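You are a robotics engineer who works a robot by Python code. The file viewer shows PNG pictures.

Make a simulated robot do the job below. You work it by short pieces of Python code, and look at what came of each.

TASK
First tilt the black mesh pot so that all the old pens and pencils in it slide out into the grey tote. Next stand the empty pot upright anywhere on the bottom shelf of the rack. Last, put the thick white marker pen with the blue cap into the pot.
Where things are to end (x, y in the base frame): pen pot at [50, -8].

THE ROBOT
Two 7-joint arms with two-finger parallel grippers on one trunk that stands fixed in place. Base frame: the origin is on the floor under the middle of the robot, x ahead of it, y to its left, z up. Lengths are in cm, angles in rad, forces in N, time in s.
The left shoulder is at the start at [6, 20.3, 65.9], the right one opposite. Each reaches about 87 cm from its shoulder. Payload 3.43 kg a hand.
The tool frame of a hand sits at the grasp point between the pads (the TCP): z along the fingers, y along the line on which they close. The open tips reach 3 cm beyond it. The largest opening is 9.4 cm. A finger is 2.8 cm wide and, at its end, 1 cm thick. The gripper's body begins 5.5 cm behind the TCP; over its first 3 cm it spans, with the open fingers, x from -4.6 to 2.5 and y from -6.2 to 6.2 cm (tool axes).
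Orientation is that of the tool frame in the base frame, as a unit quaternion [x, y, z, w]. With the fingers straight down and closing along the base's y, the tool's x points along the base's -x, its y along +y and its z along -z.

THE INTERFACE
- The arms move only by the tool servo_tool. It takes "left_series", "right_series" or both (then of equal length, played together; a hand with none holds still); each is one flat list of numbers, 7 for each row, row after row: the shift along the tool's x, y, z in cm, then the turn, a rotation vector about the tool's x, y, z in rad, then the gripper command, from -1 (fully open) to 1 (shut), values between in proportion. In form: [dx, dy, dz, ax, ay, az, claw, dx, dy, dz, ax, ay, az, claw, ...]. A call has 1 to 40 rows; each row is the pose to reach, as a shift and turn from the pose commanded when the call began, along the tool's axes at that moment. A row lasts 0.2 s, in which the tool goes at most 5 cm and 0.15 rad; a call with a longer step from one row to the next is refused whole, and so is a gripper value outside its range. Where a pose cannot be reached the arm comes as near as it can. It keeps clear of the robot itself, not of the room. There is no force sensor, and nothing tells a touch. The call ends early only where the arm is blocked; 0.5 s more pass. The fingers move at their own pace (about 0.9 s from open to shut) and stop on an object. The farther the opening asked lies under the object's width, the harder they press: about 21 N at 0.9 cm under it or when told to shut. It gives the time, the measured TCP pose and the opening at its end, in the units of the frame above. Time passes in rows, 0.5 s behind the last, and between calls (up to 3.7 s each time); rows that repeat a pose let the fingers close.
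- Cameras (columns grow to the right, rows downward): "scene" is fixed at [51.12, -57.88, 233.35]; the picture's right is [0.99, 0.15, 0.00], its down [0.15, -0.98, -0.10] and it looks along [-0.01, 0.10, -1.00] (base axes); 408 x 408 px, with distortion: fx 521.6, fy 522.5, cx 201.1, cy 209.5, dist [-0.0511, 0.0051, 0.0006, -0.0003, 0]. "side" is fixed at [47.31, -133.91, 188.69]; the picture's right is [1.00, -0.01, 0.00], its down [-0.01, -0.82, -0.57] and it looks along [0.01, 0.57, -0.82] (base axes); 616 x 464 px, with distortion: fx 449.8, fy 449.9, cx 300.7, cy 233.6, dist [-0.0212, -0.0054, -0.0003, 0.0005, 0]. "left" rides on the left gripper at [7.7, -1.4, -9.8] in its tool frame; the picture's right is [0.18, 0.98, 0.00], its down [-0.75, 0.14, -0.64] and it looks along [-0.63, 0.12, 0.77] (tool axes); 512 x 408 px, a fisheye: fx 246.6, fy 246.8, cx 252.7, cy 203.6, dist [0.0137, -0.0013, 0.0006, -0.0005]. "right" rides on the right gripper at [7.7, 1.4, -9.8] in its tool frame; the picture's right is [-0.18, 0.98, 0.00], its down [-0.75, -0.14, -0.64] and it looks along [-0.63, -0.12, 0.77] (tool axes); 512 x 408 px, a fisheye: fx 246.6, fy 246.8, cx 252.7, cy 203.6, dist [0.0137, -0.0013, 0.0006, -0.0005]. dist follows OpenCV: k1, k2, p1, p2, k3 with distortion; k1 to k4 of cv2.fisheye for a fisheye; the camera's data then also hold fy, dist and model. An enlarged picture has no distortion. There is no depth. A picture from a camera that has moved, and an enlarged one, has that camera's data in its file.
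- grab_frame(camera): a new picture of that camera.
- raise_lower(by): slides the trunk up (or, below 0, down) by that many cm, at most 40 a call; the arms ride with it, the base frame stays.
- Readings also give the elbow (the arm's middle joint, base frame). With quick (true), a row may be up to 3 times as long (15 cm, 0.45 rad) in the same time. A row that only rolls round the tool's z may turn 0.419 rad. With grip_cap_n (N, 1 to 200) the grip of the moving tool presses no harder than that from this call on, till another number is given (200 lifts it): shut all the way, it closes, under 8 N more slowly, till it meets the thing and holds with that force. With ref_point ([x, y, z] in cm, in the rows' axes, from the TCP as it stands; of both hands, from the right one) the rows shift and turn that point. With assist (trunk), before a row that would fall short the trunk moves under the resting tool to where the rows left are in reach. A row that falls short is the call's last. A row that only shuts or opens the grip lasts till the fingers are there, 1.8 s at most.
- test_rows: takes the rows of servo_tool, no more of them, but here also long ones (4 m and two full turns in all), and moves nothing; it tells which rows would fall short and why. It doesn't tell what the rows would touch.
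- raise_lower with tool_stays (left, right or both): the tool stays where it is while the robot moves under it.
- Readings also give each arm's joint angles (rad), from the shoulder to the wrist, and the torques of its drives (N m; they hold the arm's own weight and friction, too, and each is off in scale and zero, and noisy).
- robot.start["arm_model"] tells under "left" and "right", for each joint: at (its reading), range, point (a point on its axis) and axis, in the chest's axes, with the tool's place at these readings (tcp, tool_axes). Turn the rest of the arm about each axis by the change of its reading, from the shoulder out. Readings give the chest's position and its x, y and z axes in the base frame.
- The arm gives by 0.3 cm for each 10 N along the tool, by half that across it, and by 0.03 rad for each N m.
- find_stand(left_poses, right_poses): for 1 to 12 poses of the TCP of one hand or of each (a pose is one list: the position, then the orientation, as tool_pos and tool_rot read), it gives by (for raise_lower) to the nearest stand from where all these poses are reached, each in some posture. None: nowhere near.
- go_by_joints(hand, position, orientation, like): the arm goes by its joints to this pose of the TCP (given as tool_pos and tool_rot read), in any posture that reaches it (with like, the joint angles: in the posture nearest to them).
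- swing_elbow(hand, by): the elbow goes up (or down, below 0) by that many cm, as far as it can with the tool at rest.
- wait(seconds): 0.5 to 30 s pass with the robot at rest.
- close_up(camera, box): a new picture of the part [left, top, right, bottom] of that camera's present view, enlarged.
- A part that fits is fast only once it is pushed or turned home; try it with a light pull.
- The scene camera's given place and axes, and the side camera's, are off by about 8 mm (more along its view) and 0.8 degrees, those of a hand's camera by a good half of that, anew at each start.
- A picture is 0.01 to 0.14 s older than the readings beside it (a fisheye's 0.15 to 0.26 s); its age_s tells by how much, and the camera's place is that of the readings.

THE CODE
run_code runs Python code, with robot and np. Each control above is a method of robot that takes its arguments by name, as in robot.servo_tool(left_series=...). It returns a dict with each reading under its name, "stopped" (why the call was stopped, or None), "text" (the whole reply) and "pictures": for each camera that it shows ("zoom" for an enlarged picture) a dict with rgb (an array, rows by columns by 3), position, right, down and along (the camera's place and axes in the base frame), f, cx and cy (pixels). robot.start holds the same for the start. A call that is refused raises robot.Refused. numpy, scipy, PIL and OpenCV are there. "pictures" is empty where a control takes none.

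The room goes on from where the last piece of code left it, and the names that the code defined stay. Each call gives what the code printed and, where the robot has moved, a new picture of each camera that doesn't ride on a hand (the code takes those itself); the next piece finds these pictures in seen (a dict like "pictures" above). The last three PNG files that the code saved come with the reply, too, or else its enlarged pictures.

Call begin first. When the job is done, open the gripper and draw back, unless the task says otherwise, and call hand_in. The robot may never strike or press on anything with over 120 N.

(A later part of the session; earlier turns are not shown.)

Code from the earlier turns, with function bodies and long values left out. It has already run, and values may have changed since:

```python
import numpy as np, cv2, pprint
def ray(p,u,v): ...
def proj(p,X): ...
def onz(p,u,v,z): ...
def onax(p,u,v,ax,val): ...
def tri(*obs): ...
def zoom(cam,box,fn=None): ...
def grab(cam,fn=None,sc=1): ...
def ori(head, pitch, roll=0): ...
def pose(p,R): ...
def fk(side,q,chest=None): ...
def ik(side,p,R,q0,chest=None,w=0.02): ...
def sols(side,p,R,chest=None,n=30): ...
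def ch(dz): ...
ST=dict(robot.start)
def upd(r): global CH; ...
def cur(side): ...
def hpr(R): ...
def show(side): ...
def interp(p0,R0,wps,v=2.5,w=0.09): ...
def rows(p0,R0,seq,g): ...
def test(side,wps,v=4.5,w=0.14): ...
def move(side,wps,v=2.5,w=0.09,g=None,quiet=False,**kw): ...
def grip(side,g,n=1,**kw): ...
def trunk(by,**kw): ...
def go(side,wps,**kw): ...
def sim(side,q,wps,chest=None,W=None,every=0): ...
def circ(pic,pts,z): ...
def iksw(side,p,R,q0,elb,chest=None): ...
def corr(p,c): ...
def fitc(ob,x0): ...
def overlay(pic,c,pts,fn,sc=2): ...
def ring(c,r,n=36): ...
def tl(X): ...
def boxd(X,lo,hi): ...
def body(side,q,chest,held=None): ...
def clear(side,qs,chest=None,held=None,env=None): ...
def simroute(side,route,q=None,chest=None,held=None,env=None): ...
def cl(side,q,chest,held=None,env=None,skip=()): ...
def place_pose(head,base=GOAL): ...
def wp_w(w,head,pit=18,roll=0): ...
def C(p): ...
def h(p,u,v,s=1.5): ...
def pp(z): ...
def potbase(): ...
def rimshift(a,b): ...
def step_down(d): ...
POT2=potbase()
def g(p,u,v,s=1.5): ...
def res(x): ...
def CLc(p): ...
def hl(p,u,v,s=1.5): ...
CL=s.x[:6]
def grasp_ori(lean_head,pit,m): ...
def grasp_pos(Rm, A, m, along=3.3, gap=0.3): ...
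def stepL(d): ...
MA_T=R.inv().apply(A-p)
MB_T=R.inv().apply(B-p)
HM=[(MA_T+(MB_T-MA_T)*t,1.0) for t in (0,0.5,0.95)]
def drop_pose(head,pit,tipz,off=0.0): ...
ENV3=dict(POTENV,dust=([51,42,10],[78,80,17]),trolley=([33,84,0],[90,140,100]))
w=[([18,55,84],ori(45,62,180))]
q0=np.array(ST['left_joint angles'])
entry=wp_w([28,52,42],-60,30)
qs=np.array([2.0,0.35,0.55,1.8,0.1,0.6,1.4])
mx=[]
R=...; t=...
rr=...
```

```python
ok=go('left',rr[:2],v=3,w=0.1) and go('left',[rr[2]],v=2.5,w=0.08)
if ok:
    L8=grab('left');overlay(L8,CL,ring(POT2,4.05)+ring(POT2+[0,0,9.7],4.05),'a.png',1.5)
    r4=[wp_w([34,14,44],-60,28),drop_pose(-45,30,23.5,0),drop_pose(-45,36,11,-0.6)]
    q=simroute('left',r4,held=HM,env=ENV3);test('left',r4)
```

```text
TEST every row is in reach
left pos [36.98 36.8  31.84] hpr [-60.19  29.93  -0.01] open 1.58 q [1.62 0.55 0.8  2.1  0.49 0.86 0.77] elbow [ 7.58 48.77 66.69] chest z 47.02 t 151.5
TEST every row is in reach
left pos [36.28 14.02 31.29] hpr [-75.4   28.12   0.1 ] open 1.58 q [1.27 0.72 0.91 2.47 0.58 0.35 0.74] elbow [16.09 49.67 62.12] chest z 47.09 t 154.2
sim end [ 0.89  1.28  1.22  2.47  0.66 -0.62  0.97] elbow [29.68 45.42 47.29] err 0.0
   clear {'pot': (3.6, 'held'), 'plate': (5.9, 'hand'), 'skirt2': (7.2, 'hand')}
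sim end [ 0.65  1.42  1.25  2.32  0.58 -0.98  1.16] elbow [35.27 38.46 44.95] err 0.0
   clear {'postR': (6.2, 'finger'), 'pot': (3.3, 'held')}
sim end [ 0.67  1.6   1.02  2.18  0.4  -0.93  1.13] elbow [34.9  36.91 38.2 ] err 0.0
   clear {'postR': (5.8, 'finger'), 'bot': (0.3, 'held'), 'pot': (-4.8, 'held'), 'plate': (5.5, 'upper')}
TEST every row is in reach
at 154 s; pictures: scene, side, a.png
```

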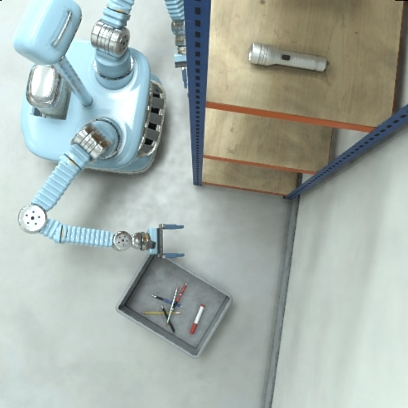

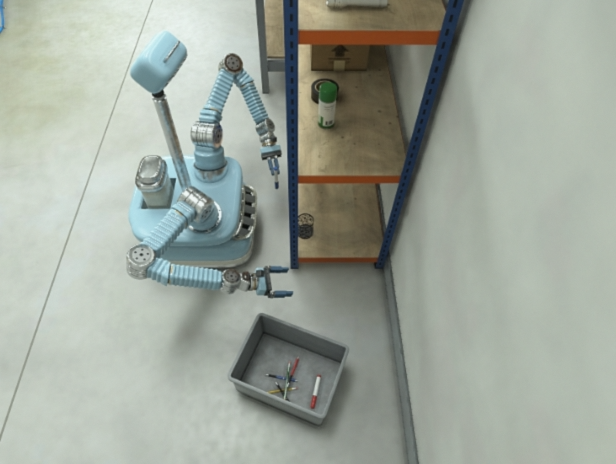

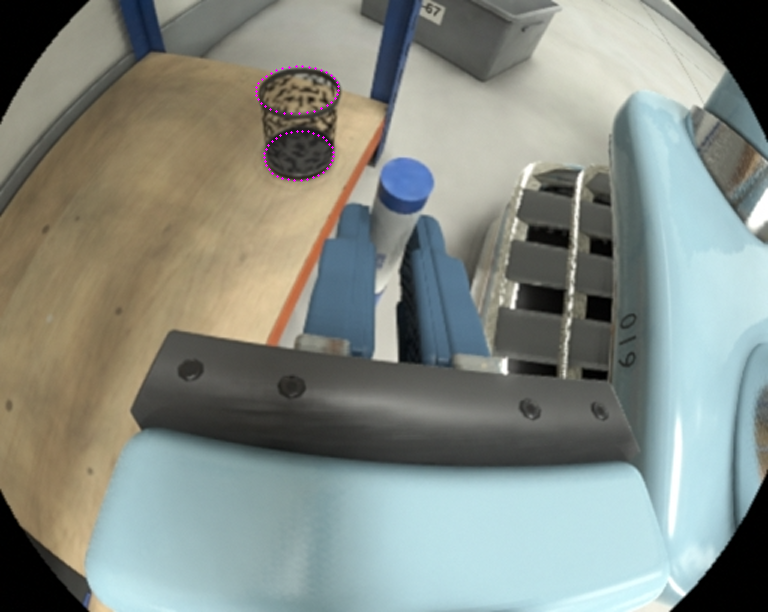

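```python
ok=go('left',[r4[0]],v=2,w=0.08)
if ok:
    q=simroute('left',r4[1:],held=HM,env=ENV3)
    if ST['left_elbow'][2]<54:
        go('left',[r4[1]],v=1.5,w=0.06)
L9=grab('left');p,R=cur('left')
overlay(L9,CL,ring(POT2,4.05)+ring(POT2+[0,0,9.7],4.05)+[p+R.apply(MA_T),p+R.apply(MB_T)],'a.png',1.5)
print('tip',p+R.apply(MB_T),'top',p+R.apply(MA_T))
zd=zoom('side',[255,150,355,250],'b.png')
```

```text
TEST every row is in reach
left pos [43.03 -1.49 34.33] hpr [-60.37  27.85  -0.11] open 1.58 q [ 0.89  1.26  1.22  2.47  0.66 -0.6   0.97] elbow [29.41 45.93 47.84] chest z 47.09 t 156.9
sim end [ 0.65  1.41  1.24  2.32  0.57 -0.98  1.17] elbow [35.3  38.46 45.17] err 0.0
   clear {'postR': (6.2, 'finger'), 'pot': (3.4, 'held')}
sim end [ 0.66  1.59  1.01  2.18  0.39 -0.93  1.14] elbow [34.97 36.9  38.39] err 0.0
   clear {'postR': (5.8, 'finger'), 'bot': (0.3, 'held'), 'pot': (-4.8, 'held'), 'plate': (5.6, 'upper')}
TEST every row is in reach
left pos [48.7  -6.02 34.67] hpr [-45.23  29.82   0.19] open 1.58 q [ 0.64  1.4   1.24  2.32  0.57 -0.97  1.18] elbow [35.17 38.34 45.49] chest z 46.95 t 159.3
tip [50.86 -8.05 23.5 ] top [50.47 -7.75 37.19]
at 159 s; pictures: scene, side, a.png, b.png
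```

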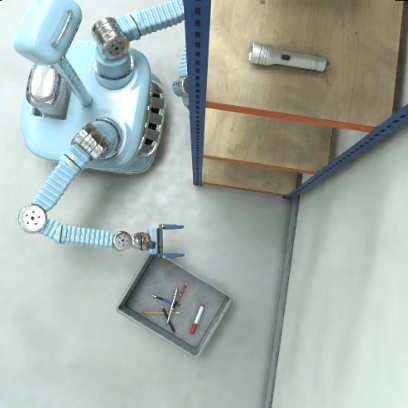

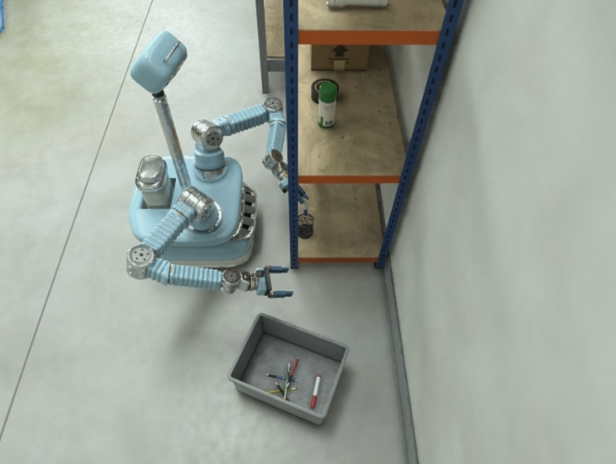

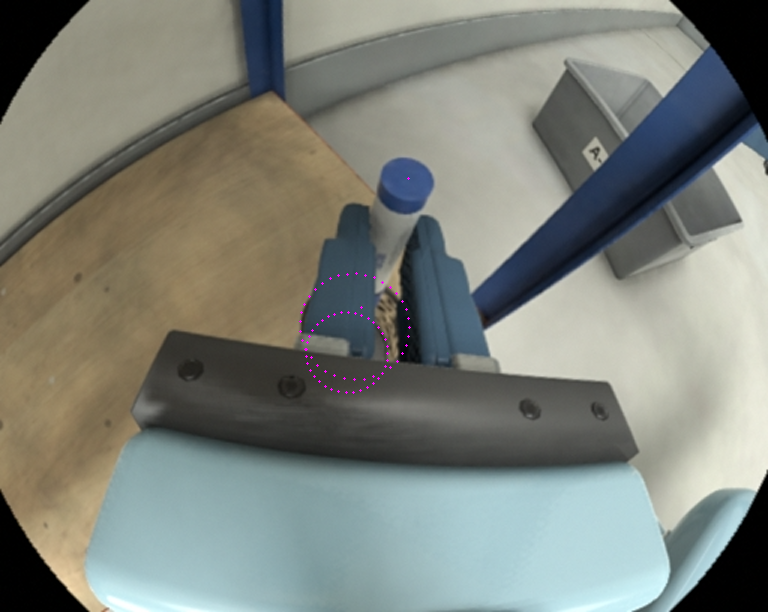

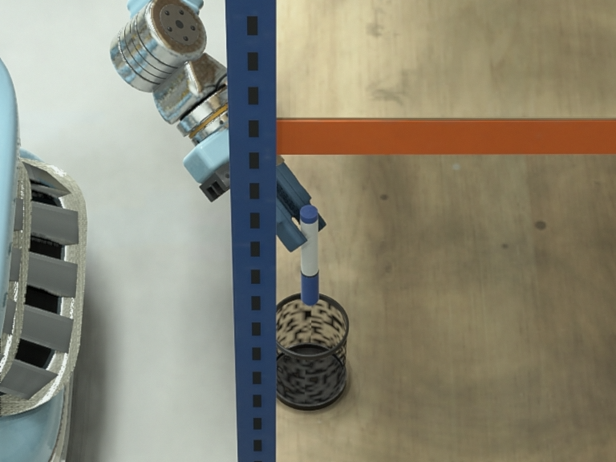

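```python
go('left',[drop_pose(-45,34,16,-0.3),drop_pose(-45,36,11.0,-0.5)],v=1.0,w=0.05)
p,R=cur('left');print('tip',p+R.apply(MB_T),ST['left_joint torques'])
L10=grab('left');overlay(L10,CL,ring(POT2,4.05)+ring(POT2+[0,0,9.7],4.05),'a.png',1.5)
zd=zoom('side',[270,185,340,250],'b.png')
```

```text
TEST every row is in reach
left pos [49.1  -6.39 22.54] hpr [-44.8   36.52   0.11] open 1.58 q [ 0.65  1.57  1.01  2.19  0.41 -0.93  1.16] elbow [35.38 36.93 39.55] chest z 47.14 t 162.8
tip [50.33 -7.48 11.1 ] [-5.02, -12.38, 8.74, 2.63, -0.86, 0.45, -0.15]
at 163 s; pictures: scene, side, a.png, b.png
```

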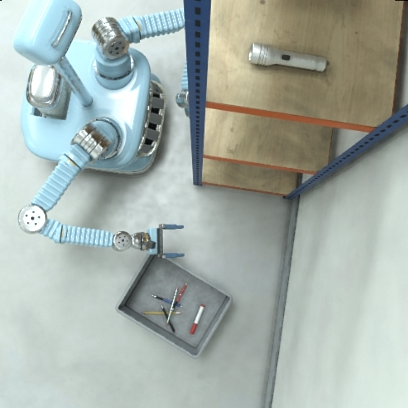

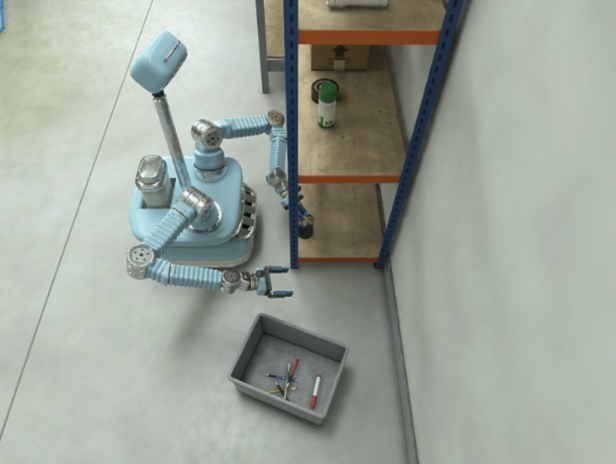

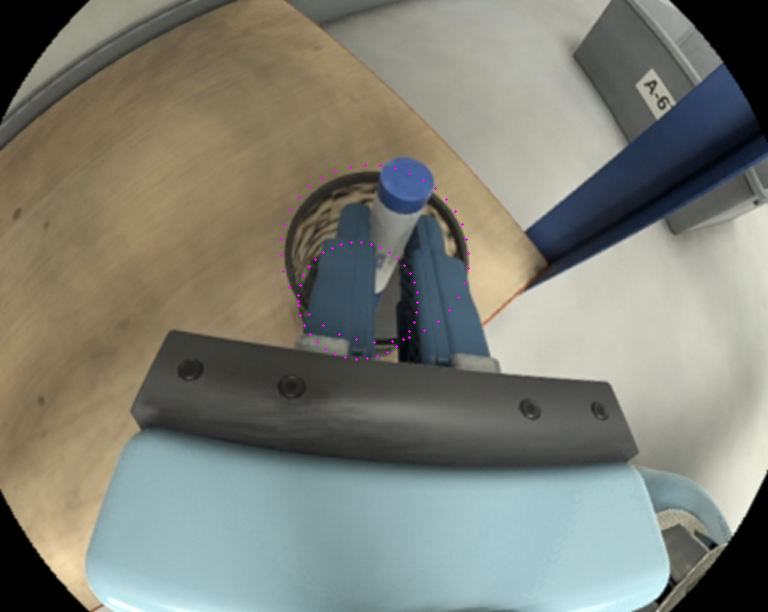

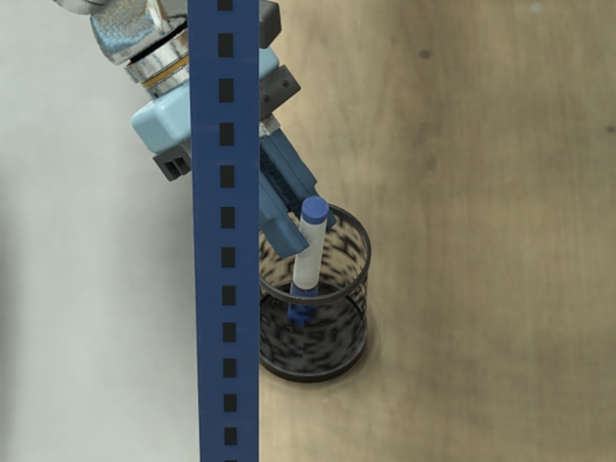

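```python
stepL([0,0,-0.3])
grip('left',0.3,n=4)
L11=grab('left','a.png',1.5)
p,R=cur('left')
go('left',[(p+R.apply([0,0,-2.0])+[0,0,2.0],R),(p+R.apply([0,0,-5])+[0,0,8],R)],v=1.0)
L12=grab('left');overlay(L12,CL,ring(POT2,4.05)+ring(POT2+[0,0,9.7],4.05),'b.png',1.5)
zd=zoom('side',[270,185,340,250],'c.png')
```

```text
[49.   -6.45 22.3 ] [-4.9, -11.75, 8.84, 2.3, -0.83, 0.4, -0.08]
left pos [49.01 -6.37 22.26] hpr [-44.82  36.21  -0.15] open 3.26 q [ 0.65  1.58  1.    2.18  0.39 -0.92  1.16] elbow [34.84 36.86 39.08] chest z 47.14 t 164.4
TEST every row is in reach
left pos [46.21 -3.49 33.19] hpr [-44.82  36.21  -0.15] open 3.26 q [ 0.68  1.32  1.24  2.39  0.69 -1.    1.19] elbow [34.23 40.2  47.78] chest z 46.68 t 168.2
at 168 s; pictures: scene, side, a.png, b.png, c.png
```

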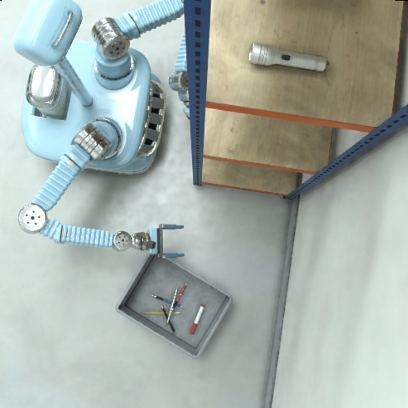

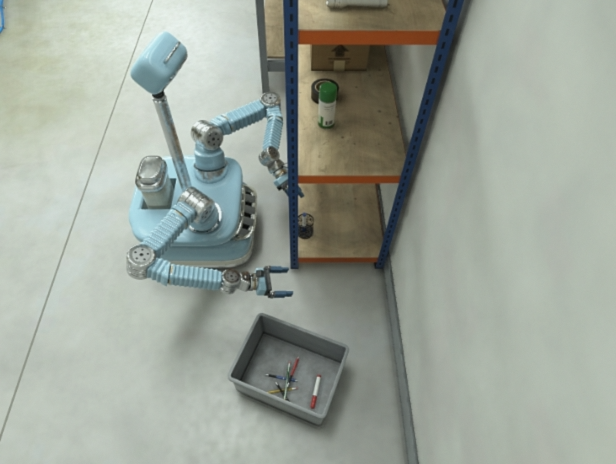

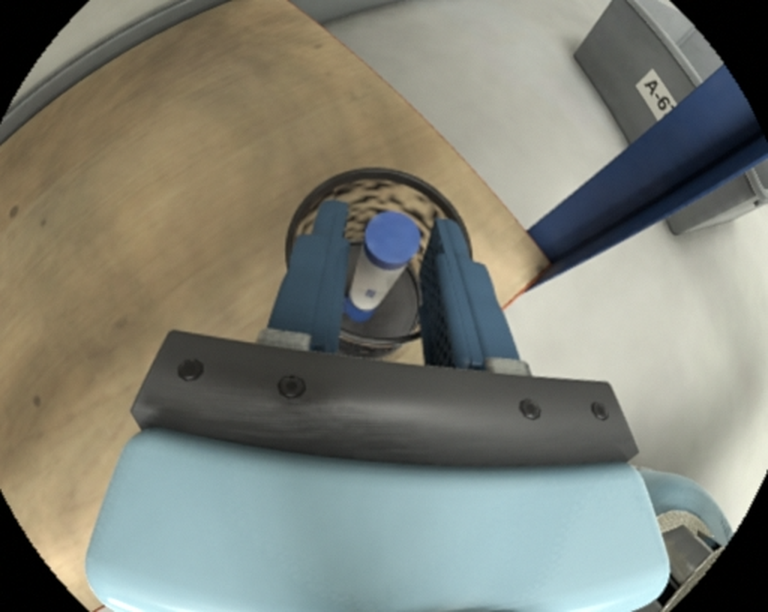

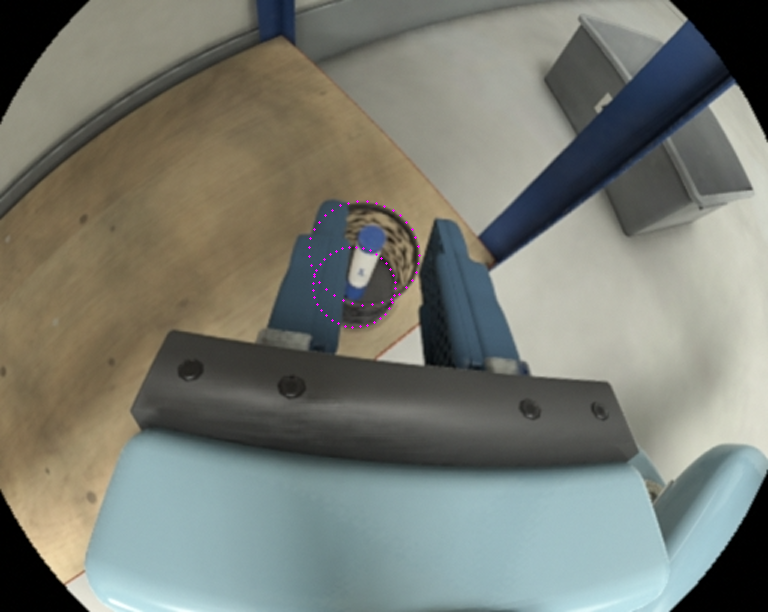

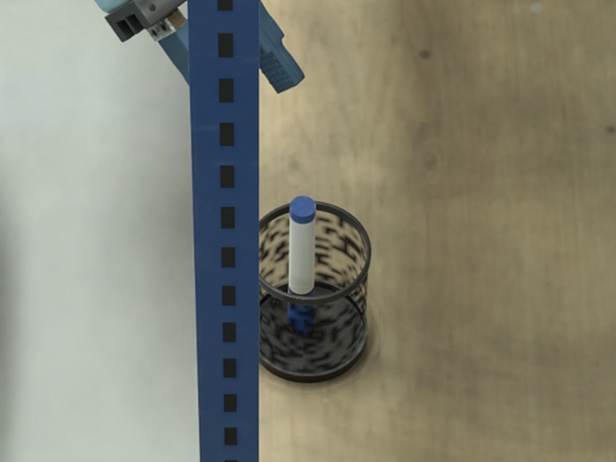

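```python
w=[wp_w([33,17,44],-66,30),wp_w([32,32,42],-76,28),wp_w([25,50,45],-65,30)]
q=simroute('left',w,env=ENV3)
go('left',w,v=2.2,w=0.08)
grip('left',-1.0,n=4)
upd(robot.wait(seconds=2))
L13=grab('left')
zf=zoom('side',[280,30,430,260],'a.png')
zg=zoom('side',[215,300,365,430],'b.png')
zh=zoom('left',[130,0,290,120],'c.png')
```

```text
sim end [ 0.97  1.14  1.2   2.52  0.79 -0.44  0.85] elbow [26.74 47.52 50.77] err 0.0
   clear {}
sim end [1.23 0.64 0.88 2.46 0.68 0.42 0.68] elbow [16.07 48.15 64.41] err 0.0
   clear {'plate': (6.4, 'hand')}
sim end [1.66 0.36 0.77 2.24 0.55 0.97 0.65] elbow [ 7.21 44.84 70.96] err 0.0
   clear {'plate': (4.9, 'hand')}
TEST every row is in reach
left pos [32.63 33.87 34.96] hpr [-64.74  30.17   0.29] open 3.26 q [1.64 0.34 0.74 2.25 0.57 0.98 0.63] elbow [ 7.46 44.27 71.44] chest z 46.68 t 173.7
left pos [32.64 33.78 34.87] hpr [-64.65  30.18   0.2 ] open 9.36 q [1.63 0.34 0.74 2.25 0.57 0.97 0.63] elbow [ 7.46 44.27 71.44] chest z 46.68 t 175.3
at 177 s; pictures: scene, side, a.png, b.png, c.png
```

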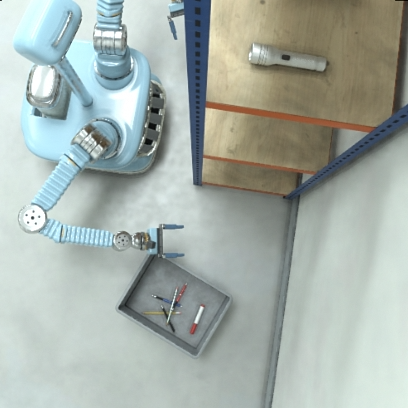

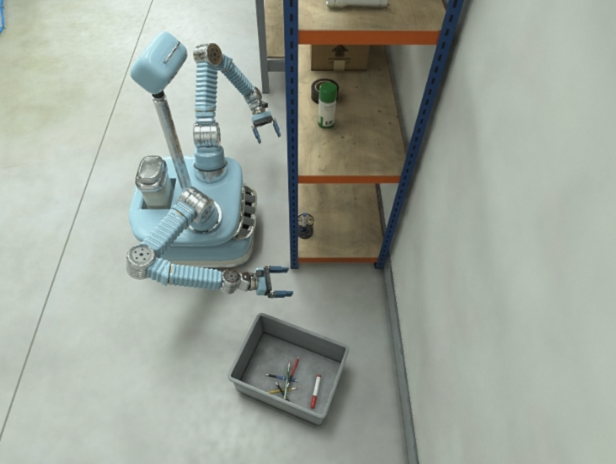

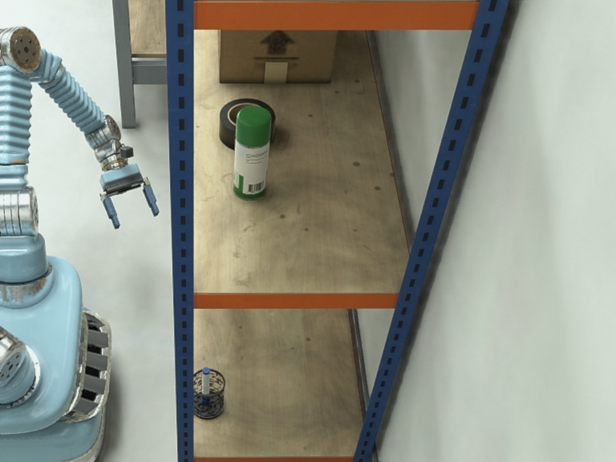

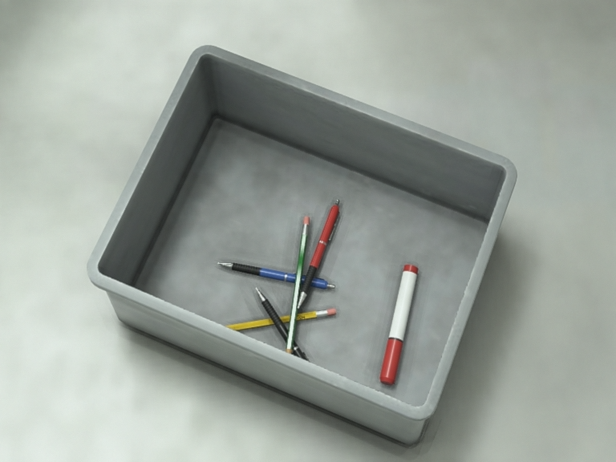

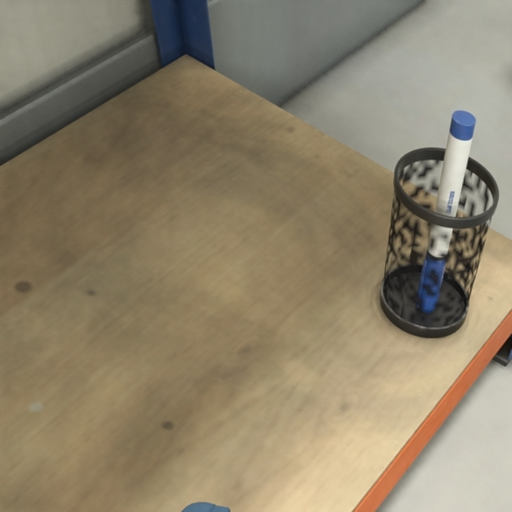

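Request:
hand_in()

```text
Handed in.
```

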